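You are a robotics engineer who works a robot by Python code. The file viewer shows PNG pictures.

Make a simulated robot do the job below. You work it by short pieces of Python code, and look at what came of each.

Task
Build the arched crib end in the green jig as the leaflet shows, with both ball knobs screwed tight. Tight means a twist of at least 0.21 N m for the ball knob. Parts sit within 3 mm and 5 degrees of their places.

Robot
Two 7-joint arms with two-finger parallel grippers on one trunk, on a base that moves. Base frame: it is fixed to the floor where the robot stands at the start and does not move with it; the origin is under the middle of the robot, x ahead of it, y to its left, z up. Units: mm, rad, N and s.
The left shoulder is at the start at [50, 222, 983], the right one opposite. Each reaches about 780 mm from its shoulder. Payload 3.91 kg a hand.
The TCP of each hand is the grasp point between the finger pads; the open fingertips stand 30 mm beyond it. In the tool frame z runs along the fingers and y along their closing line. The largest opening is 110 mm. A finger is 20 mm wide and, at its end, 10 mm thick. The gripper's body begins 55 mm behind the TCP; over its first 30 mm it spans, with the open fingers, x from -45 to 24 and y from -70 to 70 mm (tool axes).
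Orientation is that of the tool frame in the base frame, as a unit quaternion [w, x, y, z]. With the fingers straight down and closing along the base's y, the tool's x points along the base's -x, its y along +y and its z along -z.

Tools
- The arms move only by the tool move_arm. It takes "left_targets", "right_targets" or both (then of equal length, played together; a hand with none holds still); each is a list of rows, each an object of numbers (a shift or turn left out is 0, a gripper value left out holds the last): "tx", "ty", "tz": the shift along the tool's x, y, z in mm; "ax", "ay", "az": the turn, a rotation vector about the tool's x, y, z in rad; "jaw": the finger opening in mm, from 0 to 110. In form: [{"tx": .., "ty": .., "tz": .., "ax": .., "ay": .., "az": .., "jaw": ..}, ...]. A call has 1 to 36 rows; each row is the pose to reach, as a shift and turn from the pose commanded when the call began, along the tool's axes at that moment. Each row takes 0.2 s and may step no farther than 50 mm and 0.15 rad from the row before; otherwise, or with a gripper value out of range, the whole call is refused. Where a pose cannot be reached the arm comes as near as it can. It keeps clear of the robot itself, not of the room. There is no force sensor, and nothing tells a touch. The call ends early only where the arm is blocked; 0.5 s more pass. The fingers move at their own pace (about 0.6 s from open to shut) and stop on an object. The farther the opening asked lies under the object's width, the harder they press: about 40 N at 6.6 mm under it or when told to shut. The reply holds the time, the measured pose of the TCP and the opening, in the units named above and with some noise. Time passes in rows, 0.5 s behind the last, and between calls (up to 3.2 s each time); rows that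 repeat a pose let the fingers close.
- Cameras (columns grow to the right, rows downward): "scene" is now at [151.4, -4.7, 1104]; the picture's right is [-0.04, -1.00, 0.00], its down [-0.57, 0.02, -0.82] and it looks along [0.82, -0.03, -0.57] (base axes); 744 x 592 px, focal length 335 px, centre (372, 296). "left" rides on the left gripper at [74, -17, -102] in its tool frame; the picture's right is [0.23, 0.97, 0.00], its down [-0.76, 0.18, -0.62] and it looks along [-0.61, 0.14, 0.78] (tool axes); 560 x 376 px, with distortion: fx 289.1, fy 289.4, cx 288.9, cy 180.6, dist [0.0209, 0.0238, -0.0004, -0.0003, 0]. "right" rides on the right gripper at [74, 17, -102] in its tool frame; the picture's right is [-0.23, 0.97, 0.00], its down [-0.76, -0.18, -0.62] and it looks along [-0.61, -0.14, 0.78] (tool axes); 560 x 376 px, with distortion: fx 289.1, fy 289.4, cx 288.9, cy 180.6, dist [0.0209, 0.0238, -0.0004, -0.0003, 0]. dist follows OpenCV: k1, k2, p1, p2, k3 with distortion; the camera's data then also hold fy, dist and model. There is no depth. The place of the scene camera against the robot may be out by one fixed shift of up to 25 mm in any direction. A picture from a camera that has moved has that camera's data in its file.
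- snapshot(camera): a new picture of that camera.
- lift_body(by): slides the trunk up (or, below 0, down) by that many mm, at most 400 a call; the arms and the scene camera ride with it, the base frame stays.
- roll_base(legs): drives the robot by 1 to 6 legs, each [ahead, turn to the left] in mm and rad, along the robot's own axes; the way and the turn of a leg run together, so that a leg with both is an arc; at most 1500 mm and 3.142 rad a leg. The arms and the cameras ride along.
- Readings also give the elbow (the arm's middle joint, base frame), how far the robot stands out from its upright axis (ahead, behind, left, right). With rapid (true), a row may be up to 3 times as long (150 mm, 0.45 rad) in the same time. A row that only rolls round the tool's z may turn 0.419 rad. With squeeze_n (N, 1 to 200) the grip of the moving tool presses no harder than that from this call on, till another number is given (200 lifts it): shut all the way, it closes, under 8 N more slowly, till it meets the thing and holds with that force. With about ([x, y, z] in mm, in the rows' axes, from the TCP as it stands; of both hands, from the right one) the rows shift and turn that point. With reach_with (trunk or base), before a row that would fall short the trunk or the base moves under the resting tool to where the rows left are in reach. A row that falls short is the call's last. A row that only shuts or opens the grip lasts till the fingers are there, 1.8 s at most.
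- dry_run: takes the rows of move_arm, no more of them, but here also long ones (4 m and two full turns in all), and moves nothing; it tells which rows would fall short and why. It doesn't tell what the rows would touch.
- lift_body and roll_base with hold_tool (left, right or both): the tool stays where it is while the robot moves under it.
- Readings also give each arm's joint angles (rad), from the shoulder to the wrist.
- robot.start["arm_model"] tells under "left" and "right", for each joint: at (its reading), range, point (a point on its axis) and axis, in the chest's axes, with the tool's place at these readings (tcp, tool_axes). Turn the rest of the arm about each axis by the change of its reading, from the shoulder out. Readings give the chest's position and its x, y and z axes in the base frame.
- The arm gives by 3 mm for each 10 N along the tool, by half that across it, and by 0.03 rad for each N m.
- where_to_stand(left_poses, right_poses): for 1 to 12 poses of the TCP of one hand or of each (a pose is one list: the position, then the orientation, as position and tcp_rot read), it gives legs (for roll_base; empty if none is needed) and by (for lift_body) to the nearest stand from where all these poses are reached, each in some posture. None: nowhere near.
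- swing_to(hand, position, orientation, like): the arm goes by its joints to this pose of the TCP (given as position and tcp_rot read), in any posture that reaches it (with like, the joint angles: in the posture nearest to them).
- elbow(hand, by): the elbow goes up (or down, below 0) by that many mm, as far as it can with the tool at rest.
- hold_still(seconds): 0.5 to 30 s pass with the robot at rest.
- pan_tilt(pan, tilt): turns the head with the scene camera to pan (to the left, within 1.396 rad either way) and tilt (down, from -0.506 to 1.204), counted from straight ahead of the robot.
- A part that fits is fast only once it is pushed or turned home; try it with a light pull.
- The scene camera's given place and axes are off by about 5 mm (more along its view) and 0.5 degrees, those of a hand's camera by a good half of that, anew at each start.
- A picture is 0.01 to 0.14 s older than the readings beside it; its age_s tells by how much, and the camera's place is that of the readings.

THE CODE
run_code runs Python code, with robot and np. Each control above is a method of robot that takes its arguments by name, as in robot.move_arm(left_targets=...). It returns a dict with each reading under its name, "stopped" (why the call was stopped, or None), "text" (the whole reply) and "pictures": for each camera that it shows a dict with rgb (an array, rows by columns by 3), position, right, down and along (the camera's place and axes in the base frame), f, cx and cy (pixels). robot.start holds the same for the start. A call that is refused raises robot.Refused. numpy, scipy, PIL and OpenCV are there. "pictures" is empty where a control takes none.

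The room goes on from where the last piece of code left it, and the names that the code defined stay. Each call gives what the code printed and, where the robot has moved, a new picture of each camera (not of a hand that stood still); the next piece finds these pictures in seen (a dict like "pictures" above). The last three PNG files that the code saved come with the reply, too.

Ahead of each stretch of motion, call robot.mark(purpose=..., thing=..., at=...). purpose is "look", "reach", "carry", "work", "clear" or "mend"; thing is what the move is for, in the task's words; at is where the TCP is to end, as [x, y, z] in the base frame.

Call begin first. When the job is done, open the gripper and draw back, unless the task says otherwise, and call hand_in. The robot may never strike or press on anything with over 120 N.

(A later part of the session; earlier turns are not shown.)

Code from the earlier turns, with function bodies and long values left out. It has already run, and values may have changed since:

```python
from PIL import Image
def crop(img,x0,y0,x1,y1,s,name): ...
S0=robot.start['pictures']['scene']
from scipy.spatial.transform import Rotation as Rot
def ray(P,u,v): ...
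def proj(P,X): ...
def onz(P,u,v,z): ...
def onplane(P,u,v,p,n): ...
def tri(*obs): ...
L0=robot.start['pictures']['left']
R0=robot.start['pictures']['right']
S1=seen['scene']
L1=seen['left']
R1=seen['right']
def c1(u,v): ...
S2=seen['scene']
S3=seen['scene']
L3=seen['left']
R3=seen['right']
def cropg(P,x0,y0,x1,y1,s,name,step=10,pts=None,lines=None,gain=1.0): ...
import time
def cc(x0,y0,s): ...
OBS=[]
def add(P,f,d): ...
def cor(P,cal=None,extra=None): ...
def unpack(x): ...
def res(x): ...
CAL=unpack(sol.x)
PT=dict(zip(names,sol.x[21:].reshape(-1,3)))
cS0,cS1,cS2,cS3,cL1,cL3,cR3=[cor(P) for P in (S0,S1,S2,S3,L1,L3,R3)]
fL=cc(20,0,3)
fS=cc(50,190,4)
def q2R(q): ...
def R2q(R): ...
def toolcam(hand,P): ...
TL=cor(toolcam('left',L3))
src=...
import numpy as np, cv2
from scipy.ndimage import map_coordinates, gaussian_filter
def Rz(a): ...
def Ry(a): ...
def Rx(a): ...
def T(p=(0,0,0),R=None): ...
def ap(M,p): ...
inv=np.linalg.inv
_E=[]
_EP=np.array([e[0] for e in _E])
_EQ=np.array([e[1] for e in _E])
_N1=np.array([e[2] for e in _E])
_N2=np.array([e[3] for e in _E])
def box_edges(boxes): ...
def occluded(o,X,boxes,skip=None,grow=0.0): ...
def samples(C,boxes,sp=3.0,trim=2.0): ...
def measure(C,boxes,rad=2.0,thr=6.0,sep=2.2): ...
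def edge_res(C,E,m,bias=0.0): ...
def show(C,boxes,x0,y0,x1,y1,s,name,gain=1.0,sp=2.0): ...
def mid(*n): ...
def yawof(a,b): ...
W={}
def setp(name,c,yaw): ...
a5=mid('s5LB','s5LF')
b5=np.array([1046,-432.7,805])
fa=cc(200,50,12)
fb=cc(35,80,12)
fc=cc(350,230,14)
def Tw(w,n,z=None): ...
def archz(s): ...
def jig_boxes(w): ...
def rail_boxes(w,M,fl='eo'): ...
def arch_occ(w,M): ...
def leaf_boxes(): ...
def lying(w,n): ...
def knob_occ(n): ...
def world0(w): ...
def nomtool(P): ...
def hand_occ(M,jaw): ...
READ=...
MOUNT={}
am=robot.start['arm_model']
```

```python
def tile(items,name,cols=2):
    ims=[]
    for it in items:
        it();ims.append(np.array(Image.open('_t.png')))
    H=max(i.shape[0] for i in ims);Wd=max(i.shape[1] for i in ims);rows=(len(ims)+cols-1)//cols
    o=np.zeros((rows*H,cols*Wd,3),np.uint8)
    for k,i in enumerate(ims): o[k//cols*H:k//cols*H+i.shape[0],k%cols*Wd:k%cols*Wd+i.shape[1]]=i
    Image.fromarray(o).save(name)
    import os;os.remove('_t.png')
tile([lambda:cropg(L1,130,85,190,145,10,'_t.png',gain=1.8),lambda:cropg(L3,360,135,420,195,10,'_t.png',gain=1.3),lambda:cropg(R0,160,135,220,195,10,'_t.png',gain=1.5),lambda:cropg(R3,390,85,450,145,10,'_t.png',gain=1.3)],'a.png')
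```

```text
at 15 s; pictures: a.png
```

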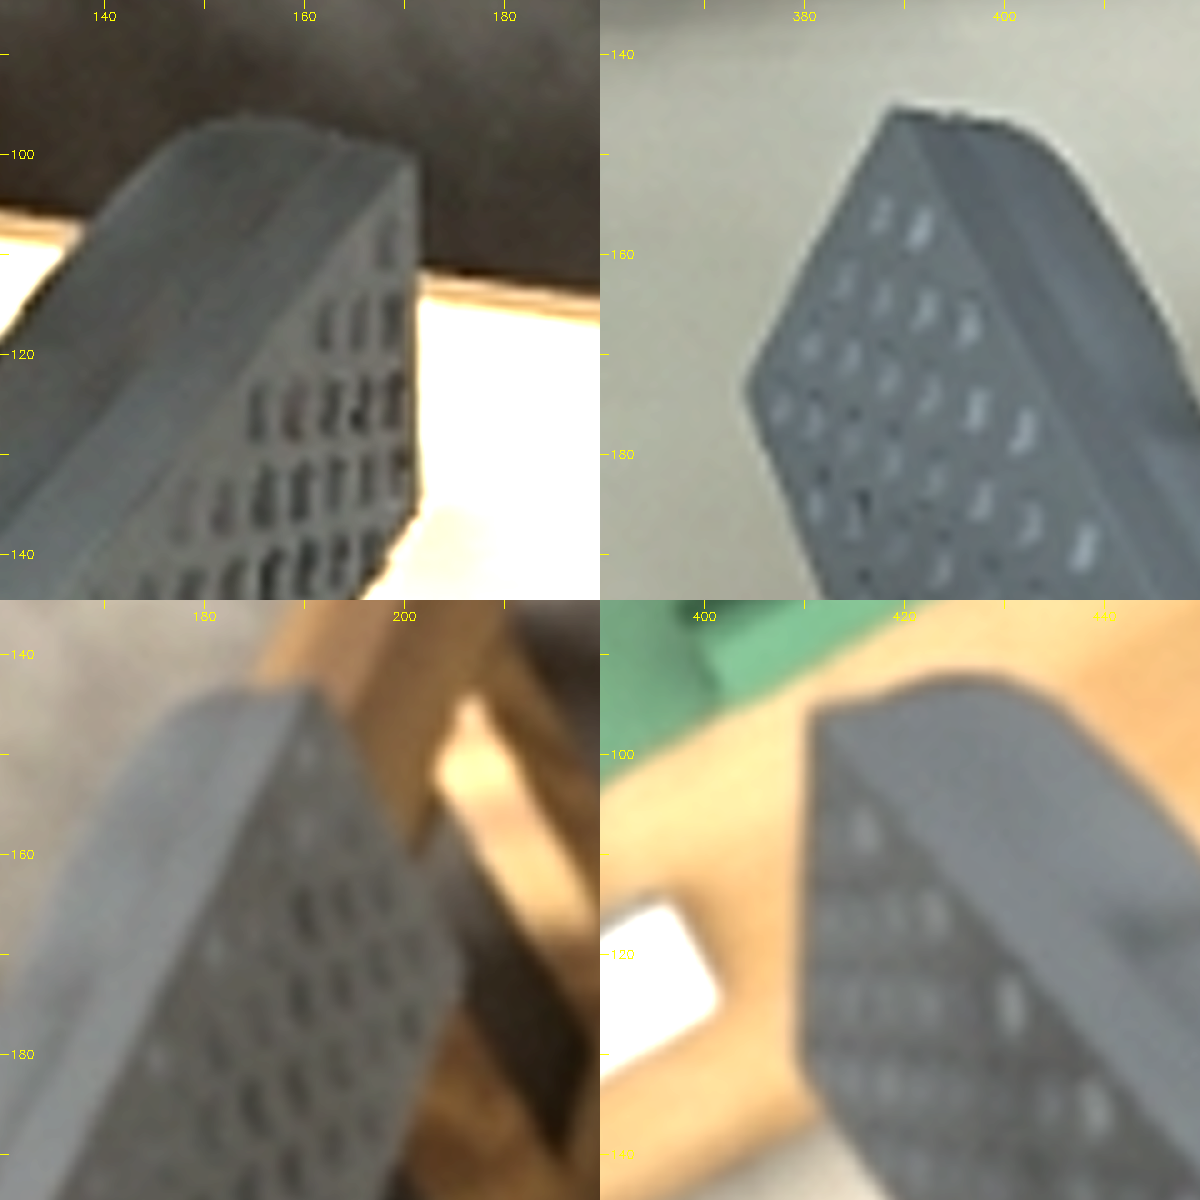

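```python
src2=r'''
TIPS={'left':[((1,-1),(171.2,100.0)),((-1,-1),(171.8,135.5)),((1,1),(388.7,145.0)),((-1,1),(373.8,173.5))],
      'right':[((1,-1),(190.8,143.0)),((-1,-1),(206.2,171.5)),((1,1),(410.2,95.7)),((-1,1),(409.0,131.5))]}
def camp(w,P):
    c=P['cam'];cal={c:np.array([w[c+str(i)] for i in range(6)]),'shift':np.array([w['sh'+str(i)] for i in range(3)])}
    k=P.get('id');ex=np.array([w.get('%s_%d'%(k,i),0.) for i in range(6)])
    return cor(P,cal,ex)
def camtool(w,h):
    N=MOUNT[h];P=dict(HP[h]);P['position']=N[:3,3];P['right'],P['down'],P['along']=N[:3,:3].T;P['id']=None
    return camp(w,P)
def fit(W,free,views,extra=None,iters=(3,2,1.5),verbose=True,sig=0.35):
    # free: name->(prior mean or None, sigma); views: list of (P, boxes(w))
    W=dict(W);keys=list(free)
    for k in keys: W.setdefault(k,0.)
    mu=np.array([W[k] if free[k][0] is None else free[k][0] for k in keys]);sg=np.array([free[k][1] for k in keys])
    for rad in iters:
        ms=[measure(camp(W,P),bf(W),rad=rad) for P,bf in views]
        def f(x):
            w=dict(W);w.update(zip(keys,x));out=[];EE={}
            for (P,bf),m in zip(views,ms):
                if m is None or len(m['ei'])==0: continue
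                if id(bf) not in EE: EE[id(bf)]=box_edges(bf(w))
                out.append(edge_res(camp(w,P),EE[id(bf)],m,w.get('b_%s'%P.get('id'),0.))*m['w']/sig)
            r=np.concatenate(out);r=r*np.sqrt(np.log1p(r*r+1e-12)/(r*r+1e-12))*0.6
            return np.r_[r,(x-mu)/sg,extra(w) if extra else []]
        x=np.array([W[k] for k in keys],float);st=np.minimum(sg*1e-3,1e-3)
        for it in range(7):
            r0=f(x)
            if it in(0,3): J=np.stack([(f(x+np.eye(len(x))[i]*st[i])-r0)/st[i] for i in range(len(x))],1)
            dx=-np.linalg.lstsq(J*sg,r0,rcond=None)[0]*sg
            for a in(1,.5,.2,0):
                if (f(x+a*dx)**2).sum()<=(r0**2).sum(): break
            x=x+a*dx
        W.update(zip(keys,map(float,x)))
    cov=np.linalg.inv((J*sg).T@(J*sg));sd=dict(zip(keys,np.sqrt(np.diag(cov))*sg))
    if verbose:
        for (P,bf),m in zip(views,ms):
            if m is None or len(m['ei'])==0: print(P.get('id'),'no edges');continue
            r=edge_res(camp(W,P),box_edges(bf(W)),m,W.get('b_%s'%P.get('id'),0.));print(P.get('id'),len(r),'mad %.2f'%(1.48*np.median(np.abs(r))),end='; ')
        print()
    return W,sd
def pp(W,sd,keys): print('  '.join(('%s=%.4f(%.4f)' if sd.get(k,1)<0.02 and abs(W[k])<4 else '%s=%.1f(%.1f)')%(k,W[k],sd.get(k,0)) for k in keys))
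def picfree(ids,sr=0.001,st=0.6):
    F={}
    for k in ids:
        for i in range(6): F['%s_%d'%(k,i)]=(0,sr if i<3 else st)
        F['b_'+k]=(0,0.3)
    return F
def calfree():
    F={}
    for c,s in(('scene',[.006]*3+[3,3,5]),('left',[.004]*3+[2.5,2.5,3]),('right',[.004]*3+[2.5,2.5,3])):
        for i in range(6): F[c+str(i)]=(0,s[i])
    for i in range(3): F['sh'+str(i)]=(0,12)
    F['padw']=(9.5,0.7);F['tipz']=(30,0.5)
    return F
def tipres(w):
    o=[]
    for h in TIPS:
        C=camtool(w,h)
        o+=list(((proj(C,[[a*w['padw'],b*55,w['tipz']] for (a,b),_ in TIPS[h]])-np.array([uv for _,uv in TIPS[h]]))/0.4).ravel())
    return np.array(o)
'''
exec(src2)
HP={'left':{k:v for k,v in L0.items() if k!='rgb'},'right':{k:v for k,v in R0.items() if k!='rgb'}}
for n in 'S0 S1 S2 S3 L1 L3 R1 R3'.split(): globals()[n]['id']=n
for c in('scene','left','right'):
    for i in range(6): W[c+str(i)]=CAL[c][i]
for i in range(3): W['sh'+str(i)]=CAL['shift'][i]
W['padw']=9.5;W['tipz']=30
def polymask(P,polys):
    m=np.zeros(P['rgb'].shape[:2],np.uint8)
    for p in polys: cv2.fillPoly(m,[np.array(p,np.int32)],1)
    P['mask']=m>0
BODY={'left':[(0,186),(40,186),(75,200),(500,258),(560,340),(560,376),(0,376)],'right':[(0,340),(80,252),(520,186),(560,186),(560,376),(0,376)]}
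for P in(L1,L3): polymask(P,[BODY['left'],[(25,195),(100,115),(148,92),(176,96),(176,138),(120,220)],[(369,174),(387,140),(408,143),(440,180),(495,265),(405,262)]])
for P in(R1,R3): polymask(P,[BODY['right'],[(95,260),(140,178),(175,139),(193,139),(211,172),(180,245)],[(405,92),(430,87),(478,112),(555,190),(460,215),(404,134)]])
polymask(S3,[[(0,326),(60,354),(80,380),(160,436),(230,455),(500,592),(0,592)]]);polymask(S0,[[(385,0),(744,0),(744,250),(385,250)]]);polymask(S2,[[(0,350),(744,350),(744,592),(0,592)]])
F=calfree();F.update(picfree('S0 S1 S2 S3 L1 L3 R1 R3'.split()))
for n in('rail','j','s1','s2','s3','s4','s5','p1','p2'): F[n+'x']=(None,5);F[n+'y']=(None,5);F[n+'a']=(None,.03)
dims='s1L s2L s3L s4L s5L sw st pL pw pt rL rw rh mp mw ml mpy mpl mpw jt jh jg jo jb0 jb1 je0 je1 jew jhw zt'.split()
for k in dims: F[k]=(None,3)
t0=time.time()
W1,sd=fit(W,F,[(P,world0) for P in(S0,S1,S2,S3,L1,L3,R1,R3)],tipres,iters=(2,1.5,1.25))
print(time.time()-t0)
pp(W1,sd,dims);pp(W1,sd,list(calfree()));pp(W1,sd,[n+c for n in('rail','j','s1','s2','s3','s4','s5','p1','p2') for c in 'xya']);print(tipres(W1)*.4)
for k in 'S0 S1 S2 S3 L1 L3 R1 R3'.split(): print(k,np.array([W1['%s_%d'%(k,i)] for i in range(6)]),round(W1['b_'+k],2))
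show(camp(W1,S3),world0(W1),50,190,450,460,4,'a.png');show(camp(W1,L3),world0(W1),20,0,560,170,3,'b.png')
```

```text
S0 550 mad 0.14; S1 533 mad 0.13; S2 577 mad 0.13; S3 839 mad 0.15; L1 390 mad 0.14; L3 506 mad 0.13; R1 231 mad 0.09; R3 333 mad 0.18; 
9.813724517822266
s1L=280.3(0.7)  s2L=280.0(0.7)  s3L=247.6(0.7)  s4L=248.1(0.6)  s5L=292.1(1.4)  sw=29.8(0.2)  st=10.5(0.5)  pL=200.1(0.4)  pw=35.9(0.2)  pt=26.5(0.4)  rL=499.9(1.0)  rw=28.2(0.3)  rh=40.9(0.5)  mp=75.0(0.2)  mw=12.5(0.4)  ml=30.8(0.6)  mpy=228.3(0.5)  mpl=22.7(0.7)  mpw=12.3(0.6)  jt=10.4(0.3)  jh=22.5(0.2)  jg=17.2(0.2)  jo=33.9(0.2)  jb0=154.7(0.7)  jb1=234.6(0.8)  je0=252.1(0.6)  je1=270.1(0.7)  jew=30.1(0.4)  jhw=45.3(0.2)  zt=794.1(1.2)
scene0=0.0029(0.0011)  scene1=-0.0016(0.0012)  scene2=-0.0070(0.0010)  scene3=1.7(2.9)  scene4=-1.9(1.7)  scene5=0.6(1.8)  left0=0.0035(0.0016)  left1=0.0007(0.0013)  left2=0.0055(0.0010)  left3=2.7(0.2)  left4=-1.4(0.4)  left5=-0.4(0.5)  right0=-0.0009(0.0018)  right1=0.0027(0.0016)  right2=0.0036(0.0011)  right3=-6.2(0.3)  right4=-3.0(0.4)  right5=3.0(0.5)  sh0=-4.9(1.9)  sh1=-7.8(3.0)  sh2=-11.1(2.0)  padw=9.6(0.1)  tipz=29.8(0.5)
railx=1011.3(1.1)  raily=284.3(1.0)  raila=0.0672(0.0013)  jx=938.2(1.0)  jy=-278.4(1.0)  ja=0.0720(0.0013)  s1x=610.6(0.8)  s1y=340.6(0.9)  s1a=0.0493(0.0015)  s2x=659.7(0.9)  s2y=350.8(0.9)  s2a=0.0718(0.0015)  s3x=717.1(0.9)  s3y=323.6(0.9)  s3a=0.1013(0.0016)  s4x=752.1(0.9)  s4y=25.6(0.7)  s4a=-1.4980(0.0014)  s5x=1032.5(1.2)  s5y=-289.1(1.2)  s5a=0.0728(0.0026)  p1x=785.9(0.9)  p1y=331.9(0.9)  p1a=-0.0343(0.0019)  p2x=743.6(0.8)  p2y=99.5(0.7)  p2a=-1.5826(0.0017)
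[-0.17   0.053  0.244 -0.075 -0.061 -0.036  0.027  0.087  0.163 -0.243 -0.278  0.096  0.004  0.058 -0.087 -0.002]
S0 [ 0.    -0.    -0.    -0.288 -0.142  0.194] 0.09
S1 [ 0.    -0.    -0.     0.005  0.018 -0.066] 0.06
S2 [-0.    -0.    -0.     0.018  0.087 -0.128] 0.06
S3 [ 0.     0.     0.     0.247  0.013 -0.036] 0.02
L1 [ 0.001  0.     0.    -0.429  0.139 -0.058] 0.13
L3 [-0.    -0.001  0.     0.096 -0.201  0.08 ] -0.03
R1 [-0.001  0.     0.     0.482  0.059  0.148] 0.23
R3 [ 0.001  0.001 -0.    -0.053  0.344 -0.081] 0.15
at 15 s; pictures: a.png, b.png
```

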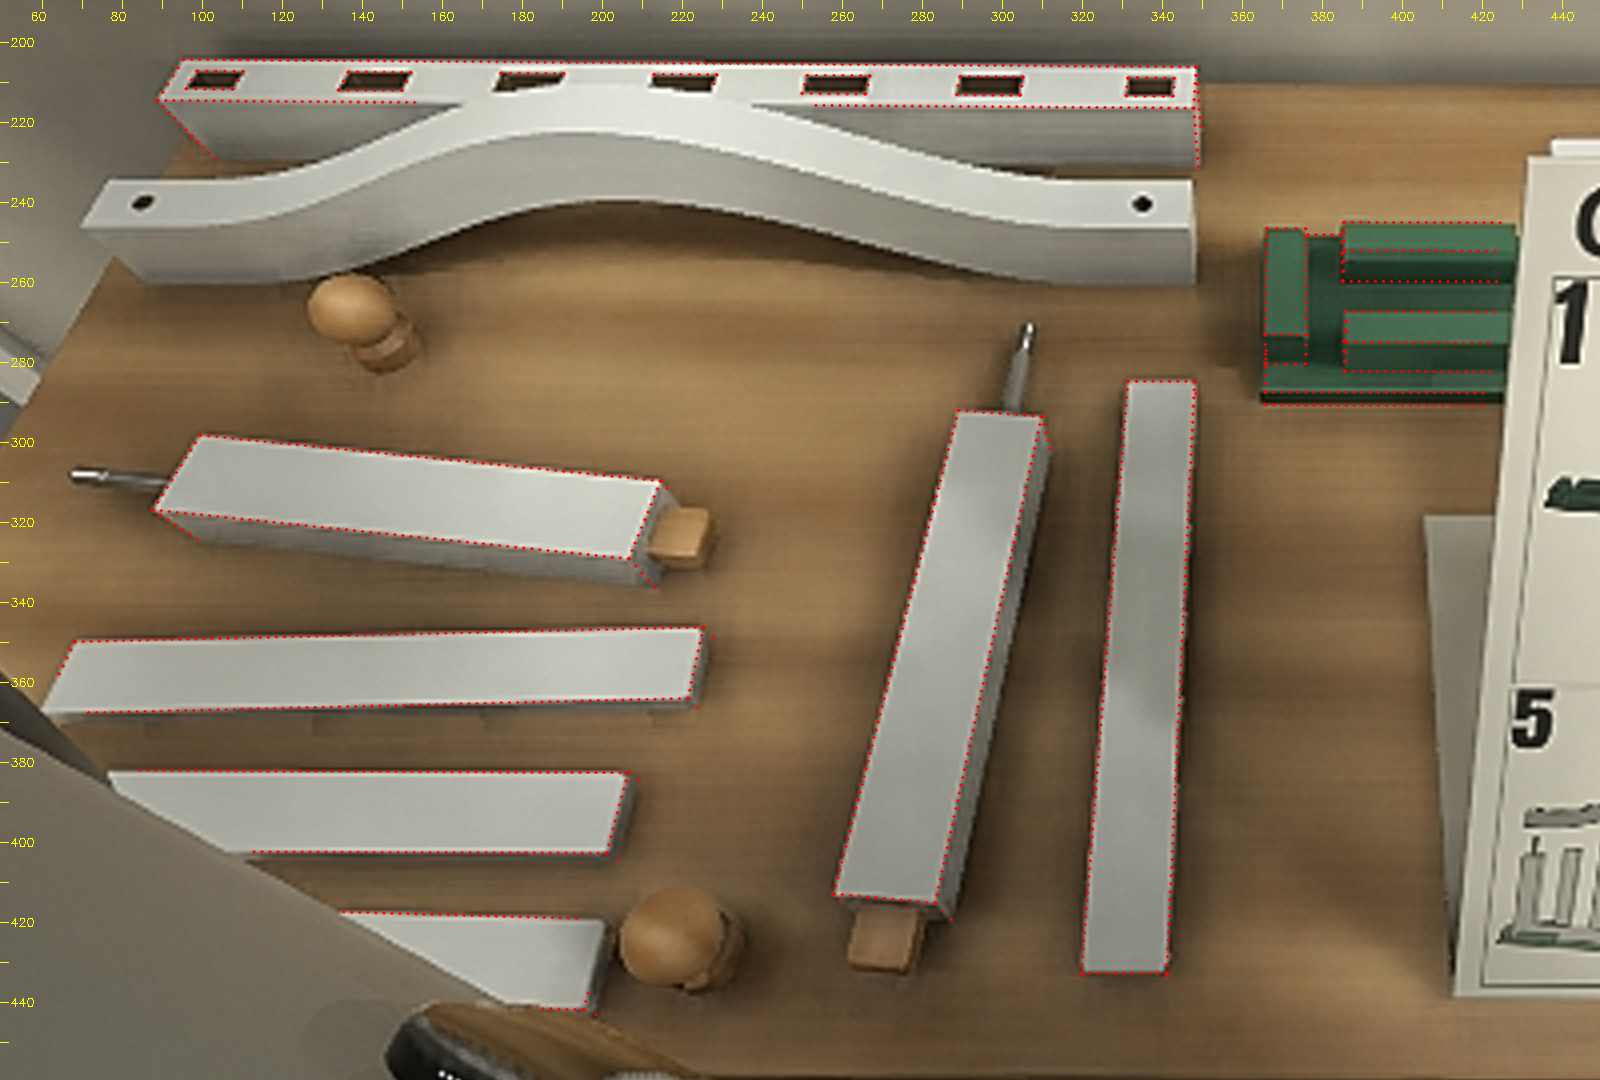

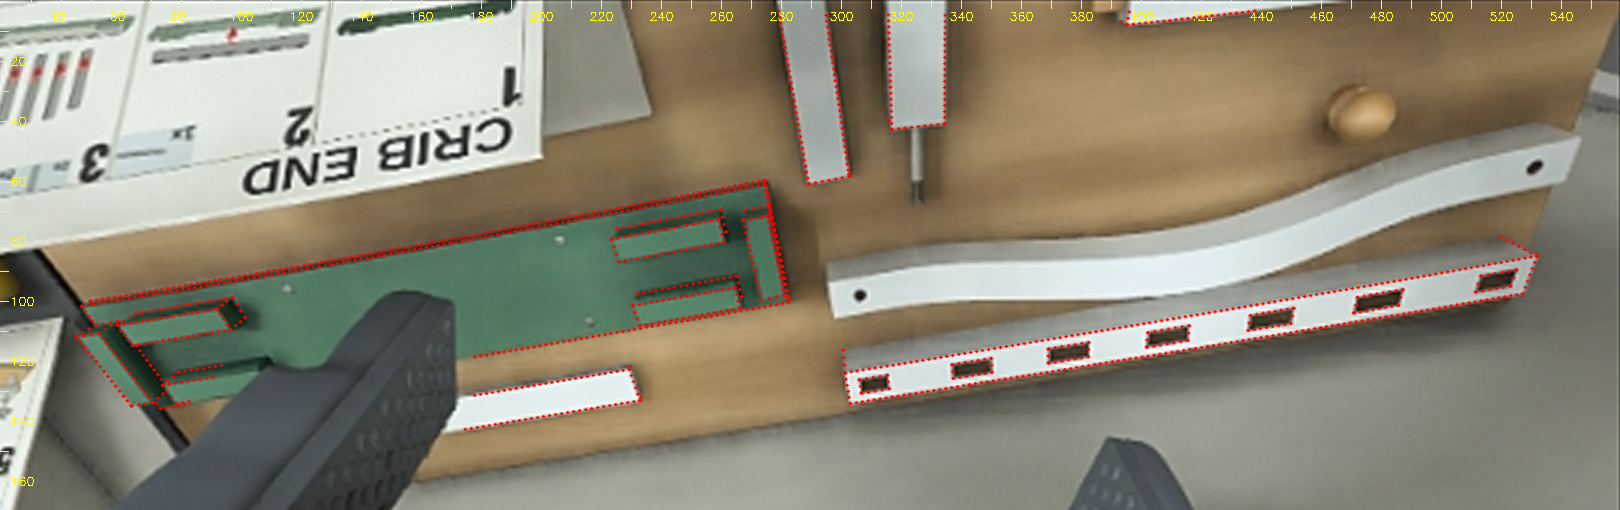

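```python
W=W1
for k,v in dict(st=12,pt=28,rh=42,zt=792.8,jt=11.6).items(): W[k]=v
cS1,cS2,cS3,cS0,cL3,cR3=[camp(W,P) for P in(S1,S2,S3,S0,L3,R3)]
def footline(C,us,v0,sl):
    g=gaussian_filter(C['rgb'].astype(float).mean(2),(0.7,3));out=[]
    for u in us:
        v=int(v0+sl*(u-372));col=g[v-7:v+8,u];d=-np.gradient(col);k=d[1:-1].argmax()+1
        vv=v-7+k+0.5*(d[k-1]-d[k+1])/(d[k-1]-2*d[k]+d[k+1]);out.append(onz(C,u,vv,0)[:2])
    return np.array(out)
for C,us,v0,sl in[(cS2,range(280,470,30),199,-.05),(cS1,range(280,470,30),291,-.05),(cS0,range(260,470,30),385,-.085)]:
    o=footline(C,us,v0,sl);p=np.polyfit(o[:,1],o[:,0],1);print(p,np.polyval(p,[284,-170]),np.abs(np.polyval(p,o[:,1])-o[:,0]).max())
print('table back',onz(cL3,*fL(420,483),W['zt']),onz(cL3,*fL(830,415),W['zt']),onz(cS3,*fS(1400,85),W['zt']))
for n,l in dict(aLB=0,aRB=0,aLF=0,aRF=0,ahL=0,ahR=0,k1=0,k2=0,lTL=0,lBL=0,p2s=0,p1s=0).items():
    PT[n]=tri(*[(camp(W,P),*uv) for P,k,uv in OBS if k==n])[0];print(n,PT[n])
setp('arch',mid('aLB','aLF','aRB','aRF'),yawof(mid('aLB','aLF'),mid('aRB','aRF')));print(W['archx'],W['archy'],W['archa'])
src3=r'''
AM=robot.start['arm_model']
def fk(h,q,chest):
    m=AM[h];M=np.eye(4);pts=[];axs=[]
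    for i in range(7):
        p=np.array(m['point'][i]);a=np.array(m['axis'][i]);a=a/np.linalg.norm(a)
        pts.append(ap(chest@M,p));axs.append((chest@M)[:3,:3]@a)
        K=np.array([[0,-a[2],a[1]],[a[2],0,-a[0]],[-a[1],a[0],0]]);t=q[i]-m['at'][i]
        R=np.eye(3)+np.sin(t)*K+(1-np.cos(t))*K@K;M=M@T(p-R@p,R)
    return chest@M@T(m['tcp'],np.array(m['tool_axes']).T),np.array(pts),np.array(axs)
def perr(A,B): return np.r_[B[:3,3]-A[:3,3],Rot.from_matrix(B[:3,:3]@A[:3,:3].T).as_rotvec()*300]
def ik(h,G,chest,q0,n=60,lim=0.02):
    rg=np.array(AM[h]['range']);q=np.clip(np.array(q0,float),rg[:,0]+lim,rg[:,1]-lim)
    for it in range(n):
        M,p,a=fk(h,q,chest);e=perr(M,G)
        if np.abs(e).max()<0.05: break
        J=np.vstack([np.cross(a,M[:3,3]-p).T,a.T*300]);act=np.ones(7)
        for _ in range(3):
            Ja=J*act;dq=Ja.T@np.linalg.solve(Ja@Ja.T+np.eye(6)*25,e);dq*=min(1,0.4/np.abs(dq).max().clip(1e-9))
            bad=((q+dq<rg[:,0]+lim)&(q<=rg[:,0]+lim+1e-6))|((q+dq>rg[:,1]-lim)&(q>=rg[:,1]-lim-1e-6))
            if not bad.any(): break
            act[bad]=0
        q=np.clip(q+dq,rg[:,0]+lim,rg[:,1]-lim)
    return q,np.abs(perr(fk(h,q,chest)[0],G)).max()
def iks(h,G,chest,N=40,seed=0):
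    rg=np.array(AM[h]['range']);rs=np.random.RandomState(seed);S=[]
    for i in range(N):
        q,e=ik(h,G,chest,rg[:,0]+rs.rand(7)*(rg[:,1]-rg[:,0]),40)
        if e<0.5: S.append(q)
    return S
def margin(h,q): rg=np.array(AM[h]['range']);return np.minimum(q-rg[:,0],rg[:,1]-q).min()
def sdbox(X,b):
    M,lo,hi=b[:3];p=ap(inv(M),X);d=np.maximum(np.array(lo)-p,p-np.array(hi))
    return np.linalg.norm(np.maximum(d,0),axis=-1)+np.minimum(d.max(-1),0)
def armspheres(h,q,chest):
    M,p,a=fk(h,q,chest);t=np.linspace(0,1,9)[:,None]
    return np.vstack([p[1]+t*(p[3]-p[1]),p[3]+t*(p[5]-p[3]),p[5]+t[:4]*(M[:3,3]-p[5])]),np.r_[[55]*9,[48]*9,[48]*4]
def _grid(lo,hi,s=6):
    g=np.stack(np.meshgrid(*[np.linspace(l,u,max(2,int((u-l)/s)+1)) for l,u in zip(lo,hi)]),-1).reshape(-1,3)
    return g[(np.isclose(g,lo)|np.isclose(g,hi)).any(1)]
def handpts(h,jaw):
    s=1 if h=='left' else -1;D={}
    D['body']=np.vstack([_grid([-45,-56,-125],[24,56,-55])])
    D['cam']=_grid([52,-17*s-24,-126],[96,-17*s+24,-82])
    f=[]
    for g in(-1,1):
        y=sorted([g*jaw/2,g*(jaw/2+10)]);f.append(_grid([-10,y[0],10],[10,y[1],30],4))
        y=sorted([g*jaw/2,g*(jaw/2+15)]);f.append(_grid([-11,y[0],-55],[11,y[1],10],5))
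    D['fing']=np.vstack(f);return D
def clear(h,G,jaw,env,q=None,chest=None,top=3):
    out=[]
    for k,P in handpts(h,jaw).items():
        X=ap(G,P)
        for n,bs in env.items(): out.append((round(float(min(sdbox(X,b).min() for b in bs)),1),k,n))
    if q is not None:
        X,r=armspheres(h,q,chest)
        for n,bs in env.items(): out.append((round(float(min((sdbox(X,b)-r).min() for b in bs)),1),'arm',n))
    return sorted(out)[:top]
'''
exec(src3)
CH=T([429.5,-28.5,1232],Rz(-0.334))
Q={'left':np.array([2.431,0.703,-1.511,1.733,-0.757,2.012,-1.897]),'right':np.array([2.0,0.52,-1.189,1.812,-1.012,2.012,-1.646])}
for h in Q: M,p,a=fk(h,Q[h],CH);print(M[:3,3],p[1],p[3],p[5])
```

```text
[  -0.072 1079.826] [1059.471 1092.01 ] 0.41280216351083254
[  -0.071 1080.167] [1059.931 1092.28 ] 0.6301262210799905
[  -0.072 1079.726] [1059.382 1091.904] 0.19979884366171063
table back [1106.234 -367.045  792.8  ] [1075.666   17.476  792.8  ] [1081.392  -66.697  792.8  ]
aLB [930.123 531.05  834.087]
aRB [967.87   29.321 834.681]
aLF [902.724 526.726 834.215]
aRF [940.881  27.32  833.294]
ahL [917.516 505.805 834.647]
ahR [951.73   50.295 835.142]
k1 [624.557 168.316 823.432]
k2 [872.477 393.278 824.233]
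lTL [ 781.405  -87.725 1057.871]
lBL [630.542 -98.906 797.49 ]
p2s [899.704  98.005 807.974]
p1s [791.19  488.7   806.906]
935.3995866961512 278.6045211689151 0.07567270601147302
[ 766.334   27.122 1361.026] [ 549.58  165.03 1232.  ] [ 754.708  281.426 1414.659] [ 766.682   27.279 1551.026]
[ 704.818 -229.814 1293.213] [ 403.894 -254.812 1232.   ] [ 587.513 -458.034 1350.039] [ 704.882 -230.317 1483.213]
at 15 s; pictures: none, as the robot has not moved
```

```python
src4=r'''
from scipy.spatial.transform import Slerp
def frame(p,z,x):
    z=np.array(z,float);z/=np.linalg.norm(z);x=np.array(x,float);x-=z*(x@z);x/=np.linalg.norm(x)
    return T(p,np.stack([x,np.cross(z,x),z],1))
def ang(A,B): return np.linalg.norm(Rot.from_matrix(A[:3,:3].T@B[:3,:3]).as_rotvec())
def path(P0,way,v=44,w=0.135,sm=1.0):
    # way: poses or (pose, v, w); gives one pose per row, corners rounded
    Ps=[P0];ts=[0]
    for it in way:
        G,vv,ww=(it,v,w) if isinstance(it,np.ndarray) else (tuple(it)+(w,))[:3]
        ts.append(ts[-1]+max(np.linalg.norm(G[:3,3]-Ps[-1][:3,3])/vv,ang(Ps[-1],G)/ww,1e-3));Ps.append(G)
    ts=np.array(ts);pos=np.array([P[:3,3] for P in Ps]);sl=Slerp(ts,Rot.from_matrix([P[:3,:3] for P in Ps]))
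    n=int(np.ceil(ts[-1]+2*sm-1e-6));out=[]
    for t in np.linspace(-sm,ts[-1]+sm,n+1)[1:]:
        tt=np.clip(t+np.linspace(-sm,sm,11),0,ts[-1])
        out.append(T(np.stack([np.interp(tt,ts,pos[:,i]) for i in range(3)],1).mean(0),sl(tt).mean().as_matrix()))
    return out
def rows(P0,Ps,jaw=None):
    R=[]
    for i,P in enumerate(Ps):
        D=inv(P0)@P;rv=Rot.from_matrix(D[:3,:3]).as_rotvec()
        r=dict(zip(('tx','ty','tz','ax','ay','az'),[round(float(a),5) for a in np.r_[D[:3,3],rv]]))
        j=jaw[i] if isinstance(jaw,(list,np.ndarray)) else jaw
        if j is not None: r['jaw']=float(j)
        R.append(r)
    return R
LOG=[];PIC={};CMD={};ACT={};GAP={};_n=[0]
def snap(c,avg=1):
    P=dict(robot.snapshot(camera=c)['pictures'][c])
    if avg>1:
        P['rgb']=np.mean([P['rgb']]+[robot.snapshot(camera=c)['pictures'][c]['rgb'] for _ in range(avg-1)],0).round().astype(np.uint8)
    P['cam']=c;_n[0]+=1;P['id']='%s%d'%(c[0].upper()+'n',_n[0]);PIC[P['id']]=P
    if c!='scene':
        P['tool']=nomtool(P);P['jaw']=GAP.get(c,110);ACT[c]=P['tool']
    P['Q']={h:Q[h].copy() for h in Q};P['CH']=CH.copy();P['GAP']=dict(GAP);P['ACT']=dict(ACT)
    return P
def upd(r,quiet=False):
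    global CH
    for h in('left','right'):
        if h+'_joint angles' in r: Q[h]=np.array(r[h+'_joint angles']);GAP[h]=r[h+'_finger_gap']
    x,y,a=r['robot x, y, heading'];CH=T([x,y,r['chest position'][2]],Rz(a))
    e={'r':{k:v for k,v in r.items() if k!='pictures'}}
    for h in('left','right'):
        P=snap(h);e[h]={k:v for k,v in P.items() if k!='rgb'};del PIC[P['id']]
    e['CMD']={h:CMD[h].copy() for h in CMD};LOG.append(e)
    if r.get('stopped'): print('STOPPED:',r['stopped'])
    known=('t:','left_','right_','trunk travel','robot x','stands out','chest ','head pan')
    ex=[l for l in r['text'].split('\n') if not l.startswith(known)]
    if ex: print('MSG',ex)
    return r
def status(h):
    r=LOG[-1]['r'];d=perr(CMD[h],ACT[h])
    print(h,'t',r['t'],'act',ACT[h][:3,3].round(1),'read',r[h+'_position'],'act-cmd',d[:3].round(1),(d[3:]/300).round(4),'gap',GAP[h],'q',Q[h],'elbow',r[h+'_elbow'],'chest z',r['chest position'][2])
def run(plan,**kw):
    # plan: hand->(poses, jaw); poses are commanded poses
    n=max(len(p[0]) for p in plan.values());pl={}
    for h,(Ps,j) in plan.items():
        j=list(j) if isinstance(j,(list,np.ndarray)) else [j]*len(Ps)
        pl[h]=(list(Ps)+[Ps[-1]]*(n-len(Ps)),j+[j[-1]]*(n-len(j)))
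    k=int(np.ceil(n/36));ed=np.linspace(0,n,k+1).round().astype(int)
    for a,b in zip(ed[:-1],ed[1:]):
        r=robot.move_arm(**{h+'_targets':rows(CMD[h],Ps[a:b],j[a:b]) for h,(Ps,j) in pl.items()},**kw)
        for h in pl: CMD[h]=pl[h][0][b-1].copy()
        upd(r)
        bad=r.get('stopped') or 'short' in r['text']
        if bad:
            for h in pl: CMD[h]=ACT[h].copy()
            break
    for h in pl: status(h)
    return not bad
def dry(h,Ps,P0=None):
    P0=CMD[h] if P0 is None else P0
    k=int(np.ceil(len(Ps)/36));Ps=Ps[::-1][::k][::-1]
    return robot.dry_run(**{h+'_targets':rows(P0,Ps)})['text']
def follow(h,Ps,q=None,chest=None):
    q=Q[h] if q is None else q;chest=CH if chest is None else chest;out=[]
    for P in Ps: q,e=ik(h,P,chest,q);out.append((q,e))
    return out
def moved(G,d): G=G.copy();G[:3,3]+=np.array(d,float);return G
'''
exec(src4)
for h in('left','right'): GAP[h]=110;snap(h);CMD[h]=ACT[h].copy()
WALL=[(T([1079.9,0,0],Rz(0.0715)),[0,-1500,0],[100,1500,2500],'o')]
TABLE=[(T([600,0,0],Rz(0.0715)),[-5,-570,760],[480,545,792.8],'o')]
def arch_env(M):
    return [(M,[-14,y,archz(np.array([y,y+5.])).min()],[14,y+5,archz(np.array([y,y+5.])).max()+42],'o') for y in np.arange(-250,250,5.)]
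ENV=dict(wall=WALL,table=TABLE,leaf=leaf_boxes(),arch=arch_env(Tw(W,'arch')),jig=jig_boxes(W),rail=rail_boxes(W,Tw(W,'rail'))[:1],k1=knob_occ('k1'),k2=knob_occ('k2'))
for n in('s1','s2','s3','s4','s5','p1','p2'): ENV[n]=lying(W,n)
Mr=Tw(W,'rail');al=np.radians(9);be=np.radians(15)
Grel=frame([0,60,47],[0,-np.sin(be),-np.cos(be)],[0,-1,0])   # tool in the rail's frame
Mroll=Mr@T([-14,0,0])@T(R=Ry(-al))@T([14,0,0])
Gpick=Mroll@Grel;print(Gpick[:3,3])
Mjig=Tw(W,'j',z=W['zt']+W['jt']);Gplace=Mjig@Grel
up=lambda G,d:G@T([0,0,-d])
Gpre=moved(Gpick,Mroll[:3,2]*110)
Ps=path(CMD['left'],[moved(Gpre,[-25,-10,70]),Gpre]);print(len(Ps),dry('left',Ps))
f=follow('left',Ps+[Gpick]);print(f[-1],clear('left',Gpick,50,ENV,f[-1][0],CH,6))
print(min(clear('left',P,110,ENV,q,CH,1) for P,(q,e) in zip(Ps[:-4],f)),clear('left',Gpre,50,ENV))
P2=path(Gpick,[moved(Mr@Grel,[-25,0,125]),moved(Gplace,[0,0,110]),Gplace]);f2=follow('left',P2,f[-1][0])
print(f2[-1],clear('left',Gplace,50,ENV,f2[-1][0],CH,4),dry('left',Ps[::3]+[Gpick]+P2[::2]+[Gplace]))
```

```text
[999.802 343.614 841.411]
19 every row is in reach
(array([ 1.513,  1.214, -2.36 ,  1.106, -0.737,  0.676, -1.752]), np.float64(0.00014546988640539593)) [(4.0, 'body', 'arch'), (4.7, 'fing', 'rail'), (6.3, 'body', 'wall'), (8.2, 'fing', 'arch'), (12.0, 'fing', 'table'), (13.8, 'fing', 'wall')]
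[(43.4, 'fing', 'wall')] [(23.5, 'body', 'wall'), (29.0, 'fing', 'arch'), (31.1, 'fing', 'wall')]
(array([ 1.465, -0.016, -2.245,  0.909, -1.086,  0.739, -0.393]), np.float64(0.0007632110430222383)) [(15.4, 'fing', 'jig'), (27.0, 'fing', 'table'), (45.8, 'fing', 's5'), (62.6, 'arm', 'leaf')] every row is in reach
at 15 s; pictures: scene
```

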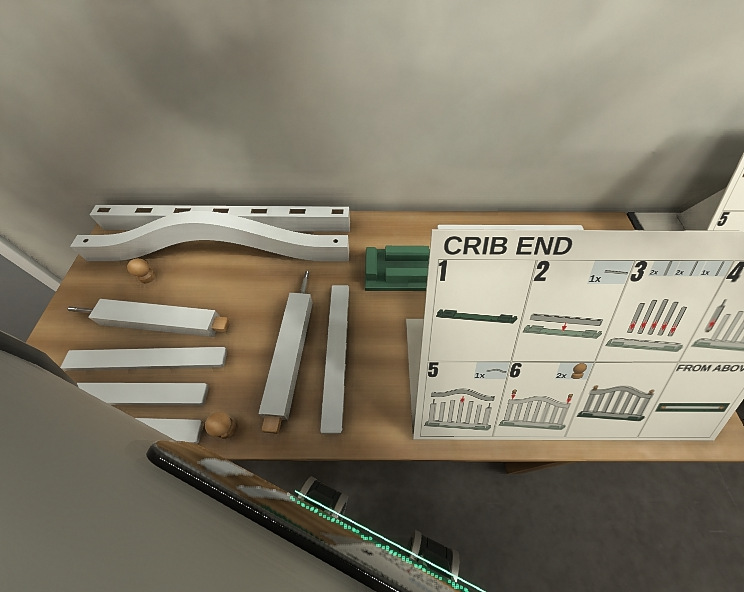

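```python
Grel=frame([0,70,47],[0,-np.sin(be),-np.cos(be)],[0,-1,0]);Gpick=Mroll@Grel;Gpre=moved(Gpick,Mroll[:3,2]*100)
Ps=path(CMD['left'],[moved(Gpre,[-25,-10,70]),Gpre])
robot.mark(purpose="reach",thing="bottom rail",at=Gpick[:3,3].round().tolist())
run({'left':(Ps,54)})
L4=snap('left');S4=snap('scene')
cropg(S4,0,60,400,330,4,'a.png',gain=1.2)
```

```text
MSG ["left joints allow a turn about the tool's z of: [1.396, -4.363]"]
left t 19.0 act [984.8 354.5 940.7] read [984.1, 354.2, 939.9] act-cmd [1.3 1.9 0.5] [ 0.002 -0.002 -0.002] gap 54.4 q [ 1.749  1.487 -2.152  1.361 -1.21   0.979 -1.464] elbow [687.7, 428.0, 1229.0] chest z 1232.0
at 19 s; pictures: scene, left, a.png
```

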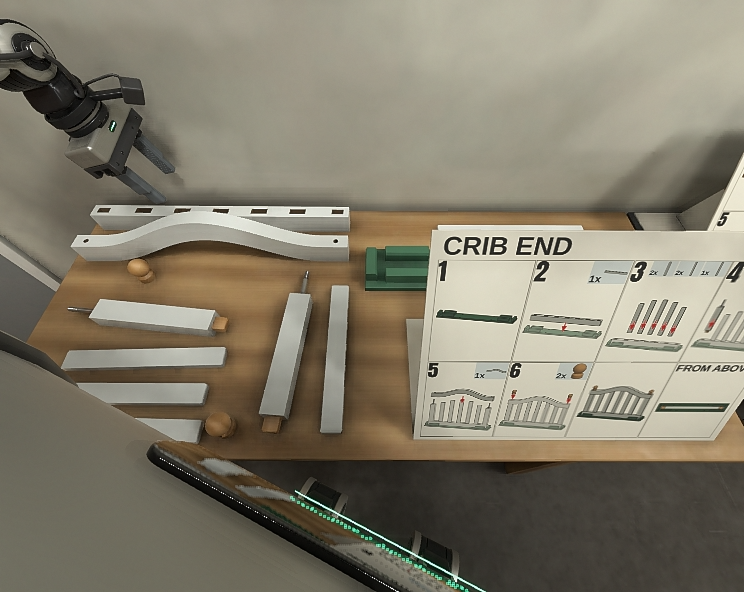

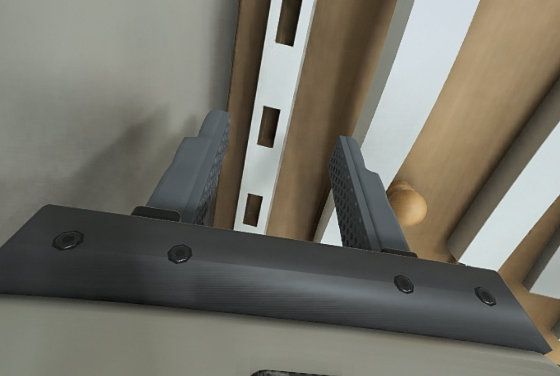

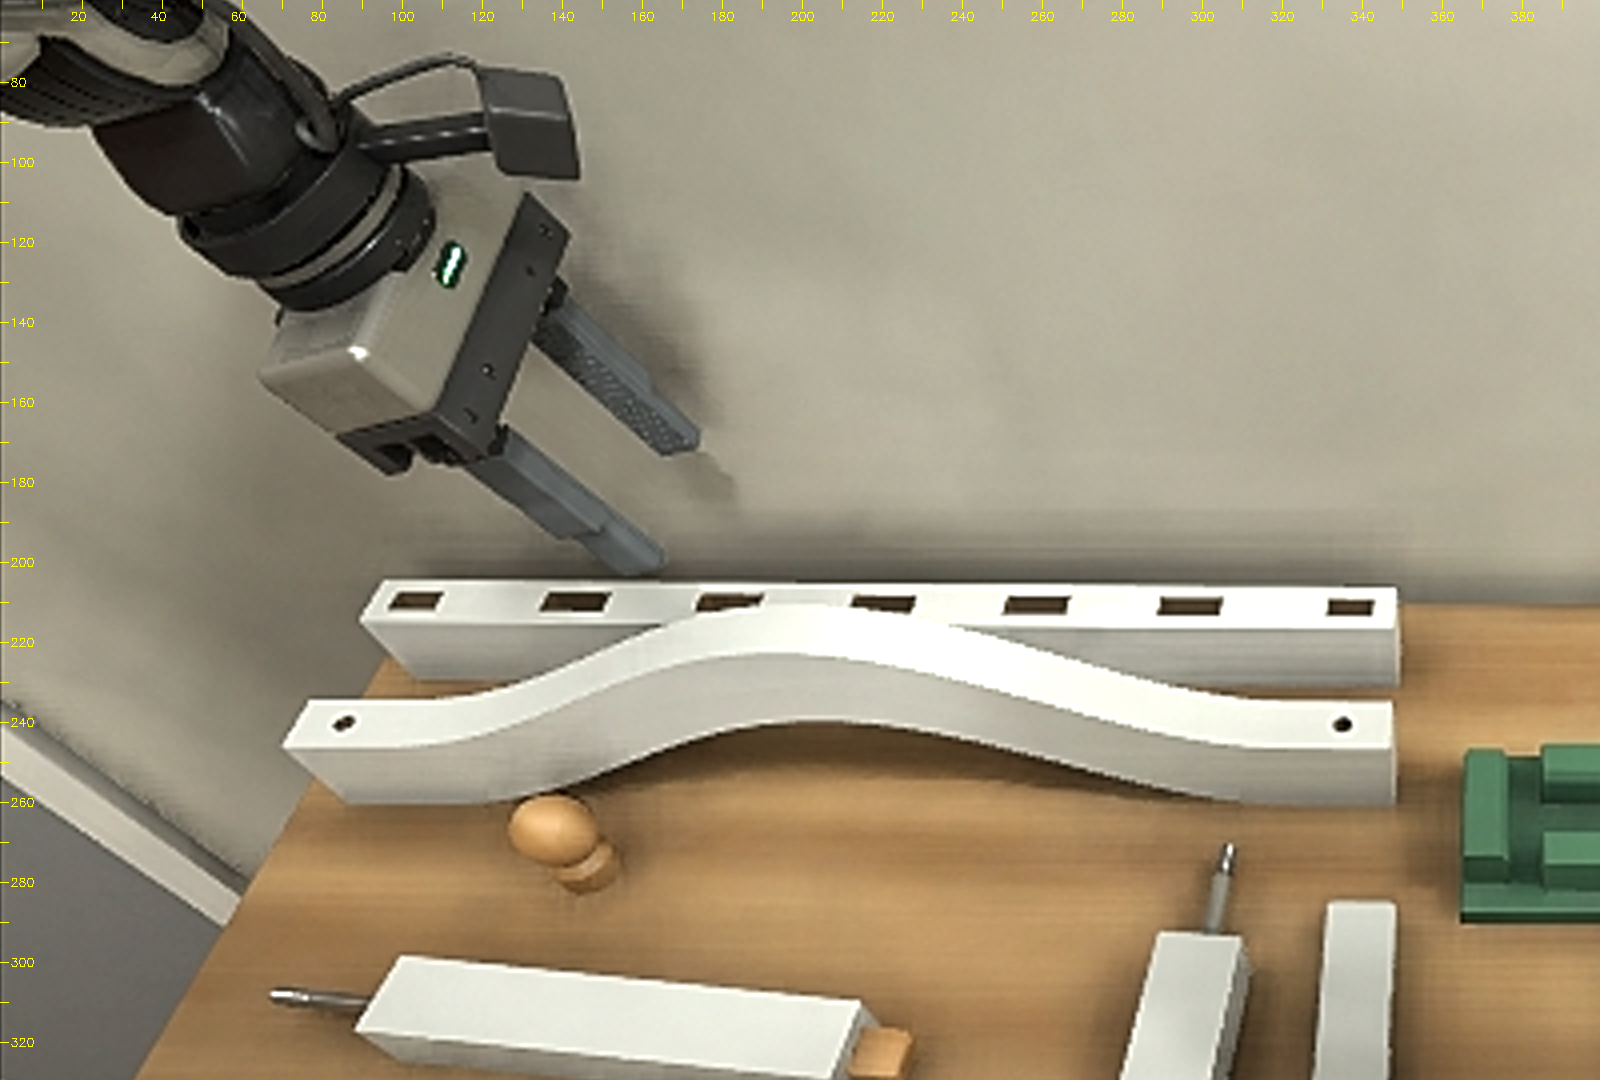

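```python
def handmask(P,jaw=None,grow=3):
    h=P['cam'];jaw=P['jaw'] if jaw is None else jaw
    m=np.zeros(P['rgb'].shape[:2],np.uint8);cv2.fillPoly(m,[np.array(BODY[h],np.int32)],1);C=camtool(W,h)
    for M,lo,hi,_ in hand_occ(np.eye(4),jaw)[1:]:
        c=np.array([[x,y,z] for x in(lo[0]+1,hi[0]-1) for y in(lo[1],hi[1]) for z in(lo[2],hi[2])]);cv2.fillConvexPoly(m,cv2.convexHull(proj(C,c).round().astype(np.int32)),1)
    P['mask']=cv2.dilate(m,np.ones((grow*2+1,)*2,np.uint8))>0
handmask(L4)
def arch_ends(w,M):
    return [(M,[-14,-250,0],[14,-200,42],'ety'),(M,[-14,200,0],[14,250,42],'ety')]
V0=[(P,world0) for P in(S0,S1,S2,S3,L1,L3,R1,R3)]
F.update(picfree([L4['id']]))
for k in F:
    if F[k][0] is None: F[k]=(W[k],F[k][1])
F['rh']=(42,.3);F['st']=(12,.3);F['pt']=(28,.3);F['rL']=(500,.3);F['mp']=(75,.1)
W2,sd=fit(W,F,V0+[(L4,world0)],tipres,iters=(2.5,1.5,1.25))
pp(W2,sd,dims);pp(W2,sd,list(calfree()));pp(W2,sd,[n+c for n in('rail','j','s5','p1') for c in 'xya']);print([round(W2[k],4) for k in picfree([L4['id']])])
cL4=camp(W2,L4)
show(cL4,world0(W2),180,0,560,280,4,'a.png')
for uv in[(238,10),(232,60),(227,100)]: print('table back edge',ap(inv(WALL[0][0]),onz(cL4,*uv,W2['zt'])))
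Mt=inv(ACT['left']);cS4=camp(W2,S4)
for uv in[(119.5,76),(139,78.5),(144,104),(126,102.5),(123,90)]:
    o,d=ray(cS4,*uv);o=ap(Mt,o);d=Mt[:3,:3]@d;print('cam housing',o+d*(-17-o[1])/d[1],o+d*(0-o[1])/d[1])
```

```text
S0 553 mad 0.15; S1 542 mad 0.14; S2 582 mad 0.13; S3 898 mad 0.15; L1 387 mad 0.14; L3 501 mad 0.13; R1 232 mad 0.09; R3 339 mad 0.16; Ln5 333 mad 0.07; 
s1L=280.3(0.6)  s2L=280.0(0.6)  s3L=247.8(0.6)  s4L=248.1(0.6)  s5L=291.7(1.1)  sw=29.6(0.1)  st=11.8(0.2)  pL=200.0(0.3)  pw=35.7(0.2)  pt=27.8(0.2)  rL=500.0(0.3)  rw=27.7(0.2)  rh=41.9(0.2)  mp=75.0(0.1)  mw=13.0(0.2)  ml=31.0(0.3)  mpy=228.5(0.4)  mpl=22.8(0.7)  mpw=12.6(0.6)  jt=10.9(0.3)  jh=22.5(0.2)  jg=17.5(0.2)  jo=34.0(0.2)  jb0=154.8(0.7)  jb1=234.5(0.9)  je0=252.2(0.5)  je1=270.3(0.6)  jew=30.2(0.4)  jhw=45.3(0.2)  zt=793.0(0.8)
scene0=0.0022(0.0009)  scene1=-0.0021(0.0010)  scene2=-0.0067(0.0009)  scene3=1.9(2.8)  scene4=-1.6(1.7)  scene5=0.4(1.8)  left0=0.0036(0.0011)  left1=0.0018(0.0010)  left2=0.0056(0.0010)  left3=2.5(0.2)  left4=-1.5(0.4)  left5=-0.3(0.5)  right0=-0.0006(0.0015)  right1=0.0041(0.0013)  right2=0.0037(0.0010)  right3=-6.4(0.2)  right4=-3.0(0.4)  right5=3.1(0.5)  sh0=-4.6(1.8)  sh1=-7.1(2.9)  sh2=-10.5(1.8)  padw=9.6(0.1)  tipz=29.9(0.5)
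railx=1011.5(0.5)  raily=285.5(0.5)  raila=0.0673(0.0011)  jx=938.8(0.7)  jy=-277.7(0.7)  ja=0.0721(0.0012)  s5x=1032.5(0.8)  s5y=-288.1(0.8)  s5a=0.0732(0.0020)  p1x=785.7(0.5)  p1y=332.9(0.5)  p1a=-0.0341(0.0016)
[0.0006, 0.0001, -0.0001, -0.1088, -0.7719, -0.2904, 0.0069]
table back edge [ -1.798 287.534 792.976]
table back edge [ -1.73  324.987 792.976]
table back edge [ -1.617 358.906 792.976]
cam housing [  84.05   -17.    -131.568] [  99.739    0.    -139.308]
cam housing [ 105.269  -17.    -122.772] [ 120.092   -0.    -130.87 ]
cam housing [ 80.738 -17.    -92.497] [  96.562    0.    -101.83 ]
cam housing [  58.702  -17.    -100.48 ] [  75.424    0.    -109.488]
cam housing [  71.228  -17.    -115.717] [  87.44     0.    -124.103]
at 19 s; pictures: a.png
```

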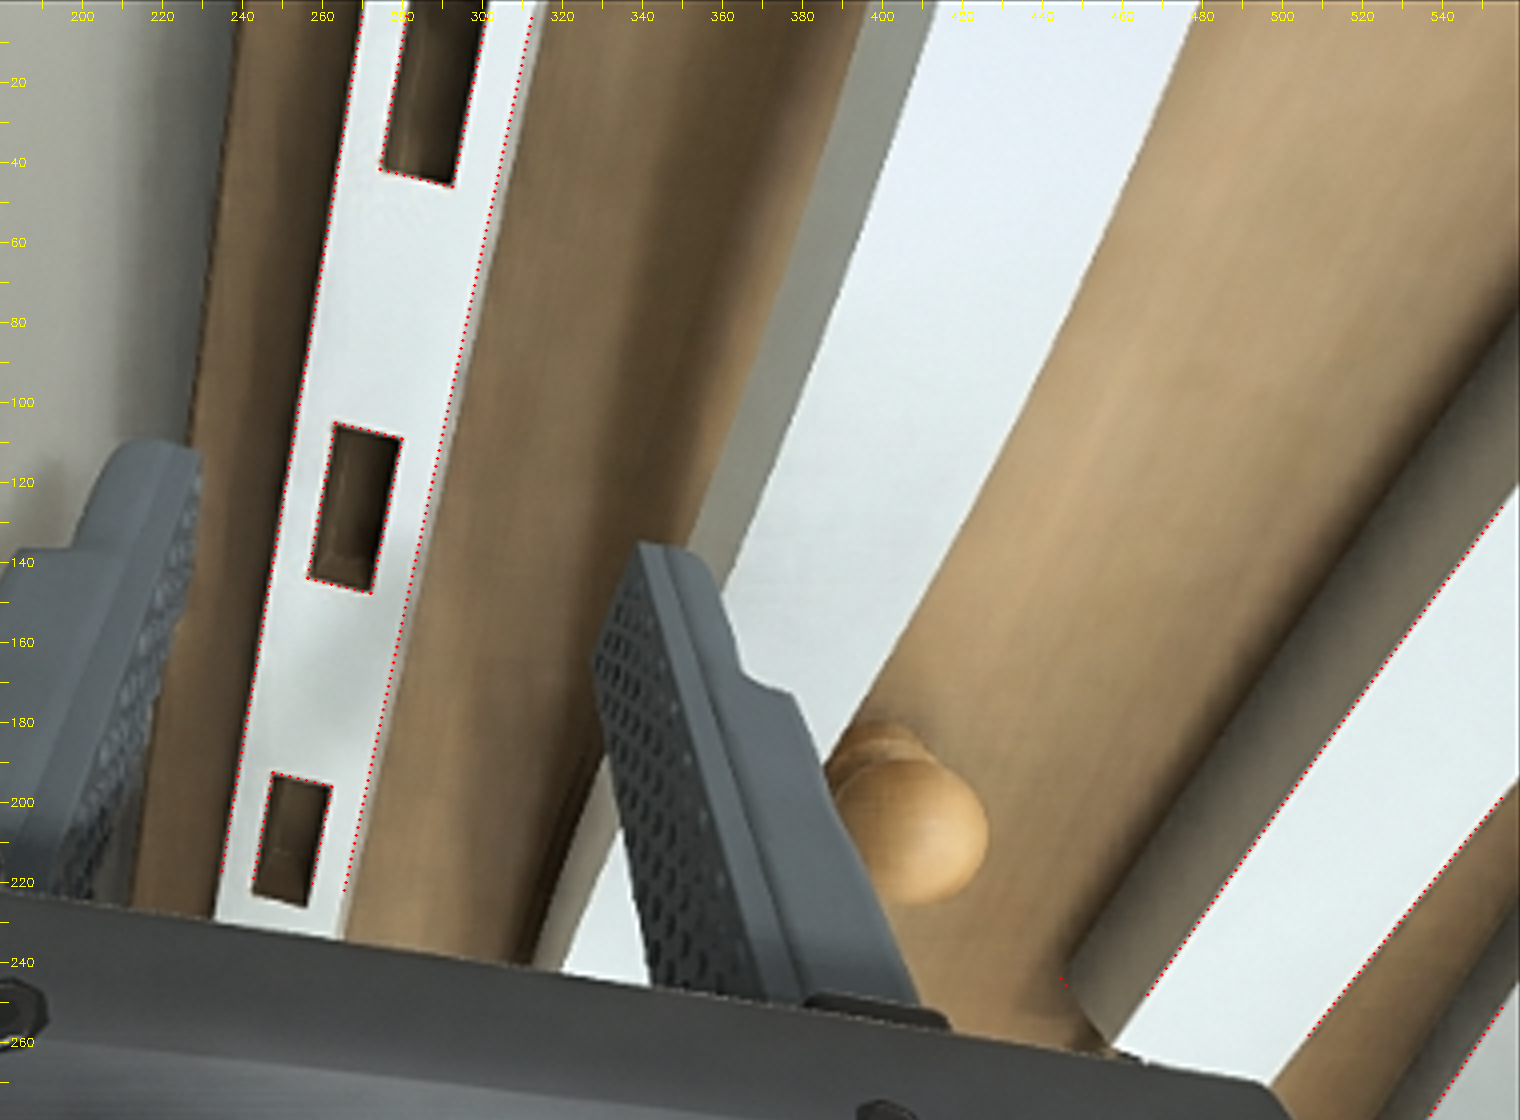

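```python
W=W2
_hp=handpts
def handpts(h,jaw):
    s=1 if h=='left' else -1;D=_hp(h,jaw);D['body']=_grid([-45,-55,-100],[24,55,-55]);D['cam']=_grid([57,-17*s-18,-137],[106,-17*s+18,-91]);return D
def aim(h,G):
    A,C=ACT[h],CMD[h];return T(G[:3,3]+C[:3,3]-A[:3,3],G[:3,:3]@A[:3,:3].T@C[:3,:3])
Mr=Tw(W,'rail');Mroll=Mr@T([-14,0,0])@T(R=Ry(-al))@T([14,0,0]);Gpick=Mroll@Grel
ENV['rail']=rail_boxes(W,Mr)[:1]
print(clear('left',Gpick,54,ENV,top=5))
Ps=path(CMD['left'],[aim('left',Gpick)],v=28)
if run({'left':(Ps,54)}):
    print(perr(Gpick,ACT['left']))
    run({'left':([CMD['left']],0)})
L5=snap('left');S5=snap('scene');cropg(S5,50,110,400,300,4,'a.png',gain=1.2)
```

```text
[(6.9, 'fing', 'rail'), (7.0, 'body', 'wall'), (7.1, 'fing', 'arch'), (7.8, 'body', 'arch'), (11.6, 'fing', 'wall')]
MSG ["left joints allow a turn about the tool's z of: [1.222, -4.887]"]
left t 20.5 act [998.4 354.2 842.5] read [998.2, 353.5, 840.2] act-cmd [0.4 1.3 1.4] [ 0.004 -0.001 -0.004] gap 54.4 q [ 1.37   1.25  -2.145  1.075 -0.843  0.728 -1.735] elbow [739.2, 391.3, 1200.7] chest z 1232.0
[-0.883 -0.606  0.935  0.791  0.172 -0.465]
MSG ["left joints allow a turn about the tool's z of: [1.222, -4.887]"]
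left t 21.0 act [998.  353.8 843.6] read [998.5, 353.2, 840.7] act-cmd [0.1 0.9 2.5] [ 0.002 -0.006  0.004] gap 27.6 q [ 1.375  1.253 -2.147  1.082 -0.848  0.721 -1.723] elbow [739.2, 391.3, 1200.7] chest z 1232.0
at 21 s; pictures: scene, left, a.png
```

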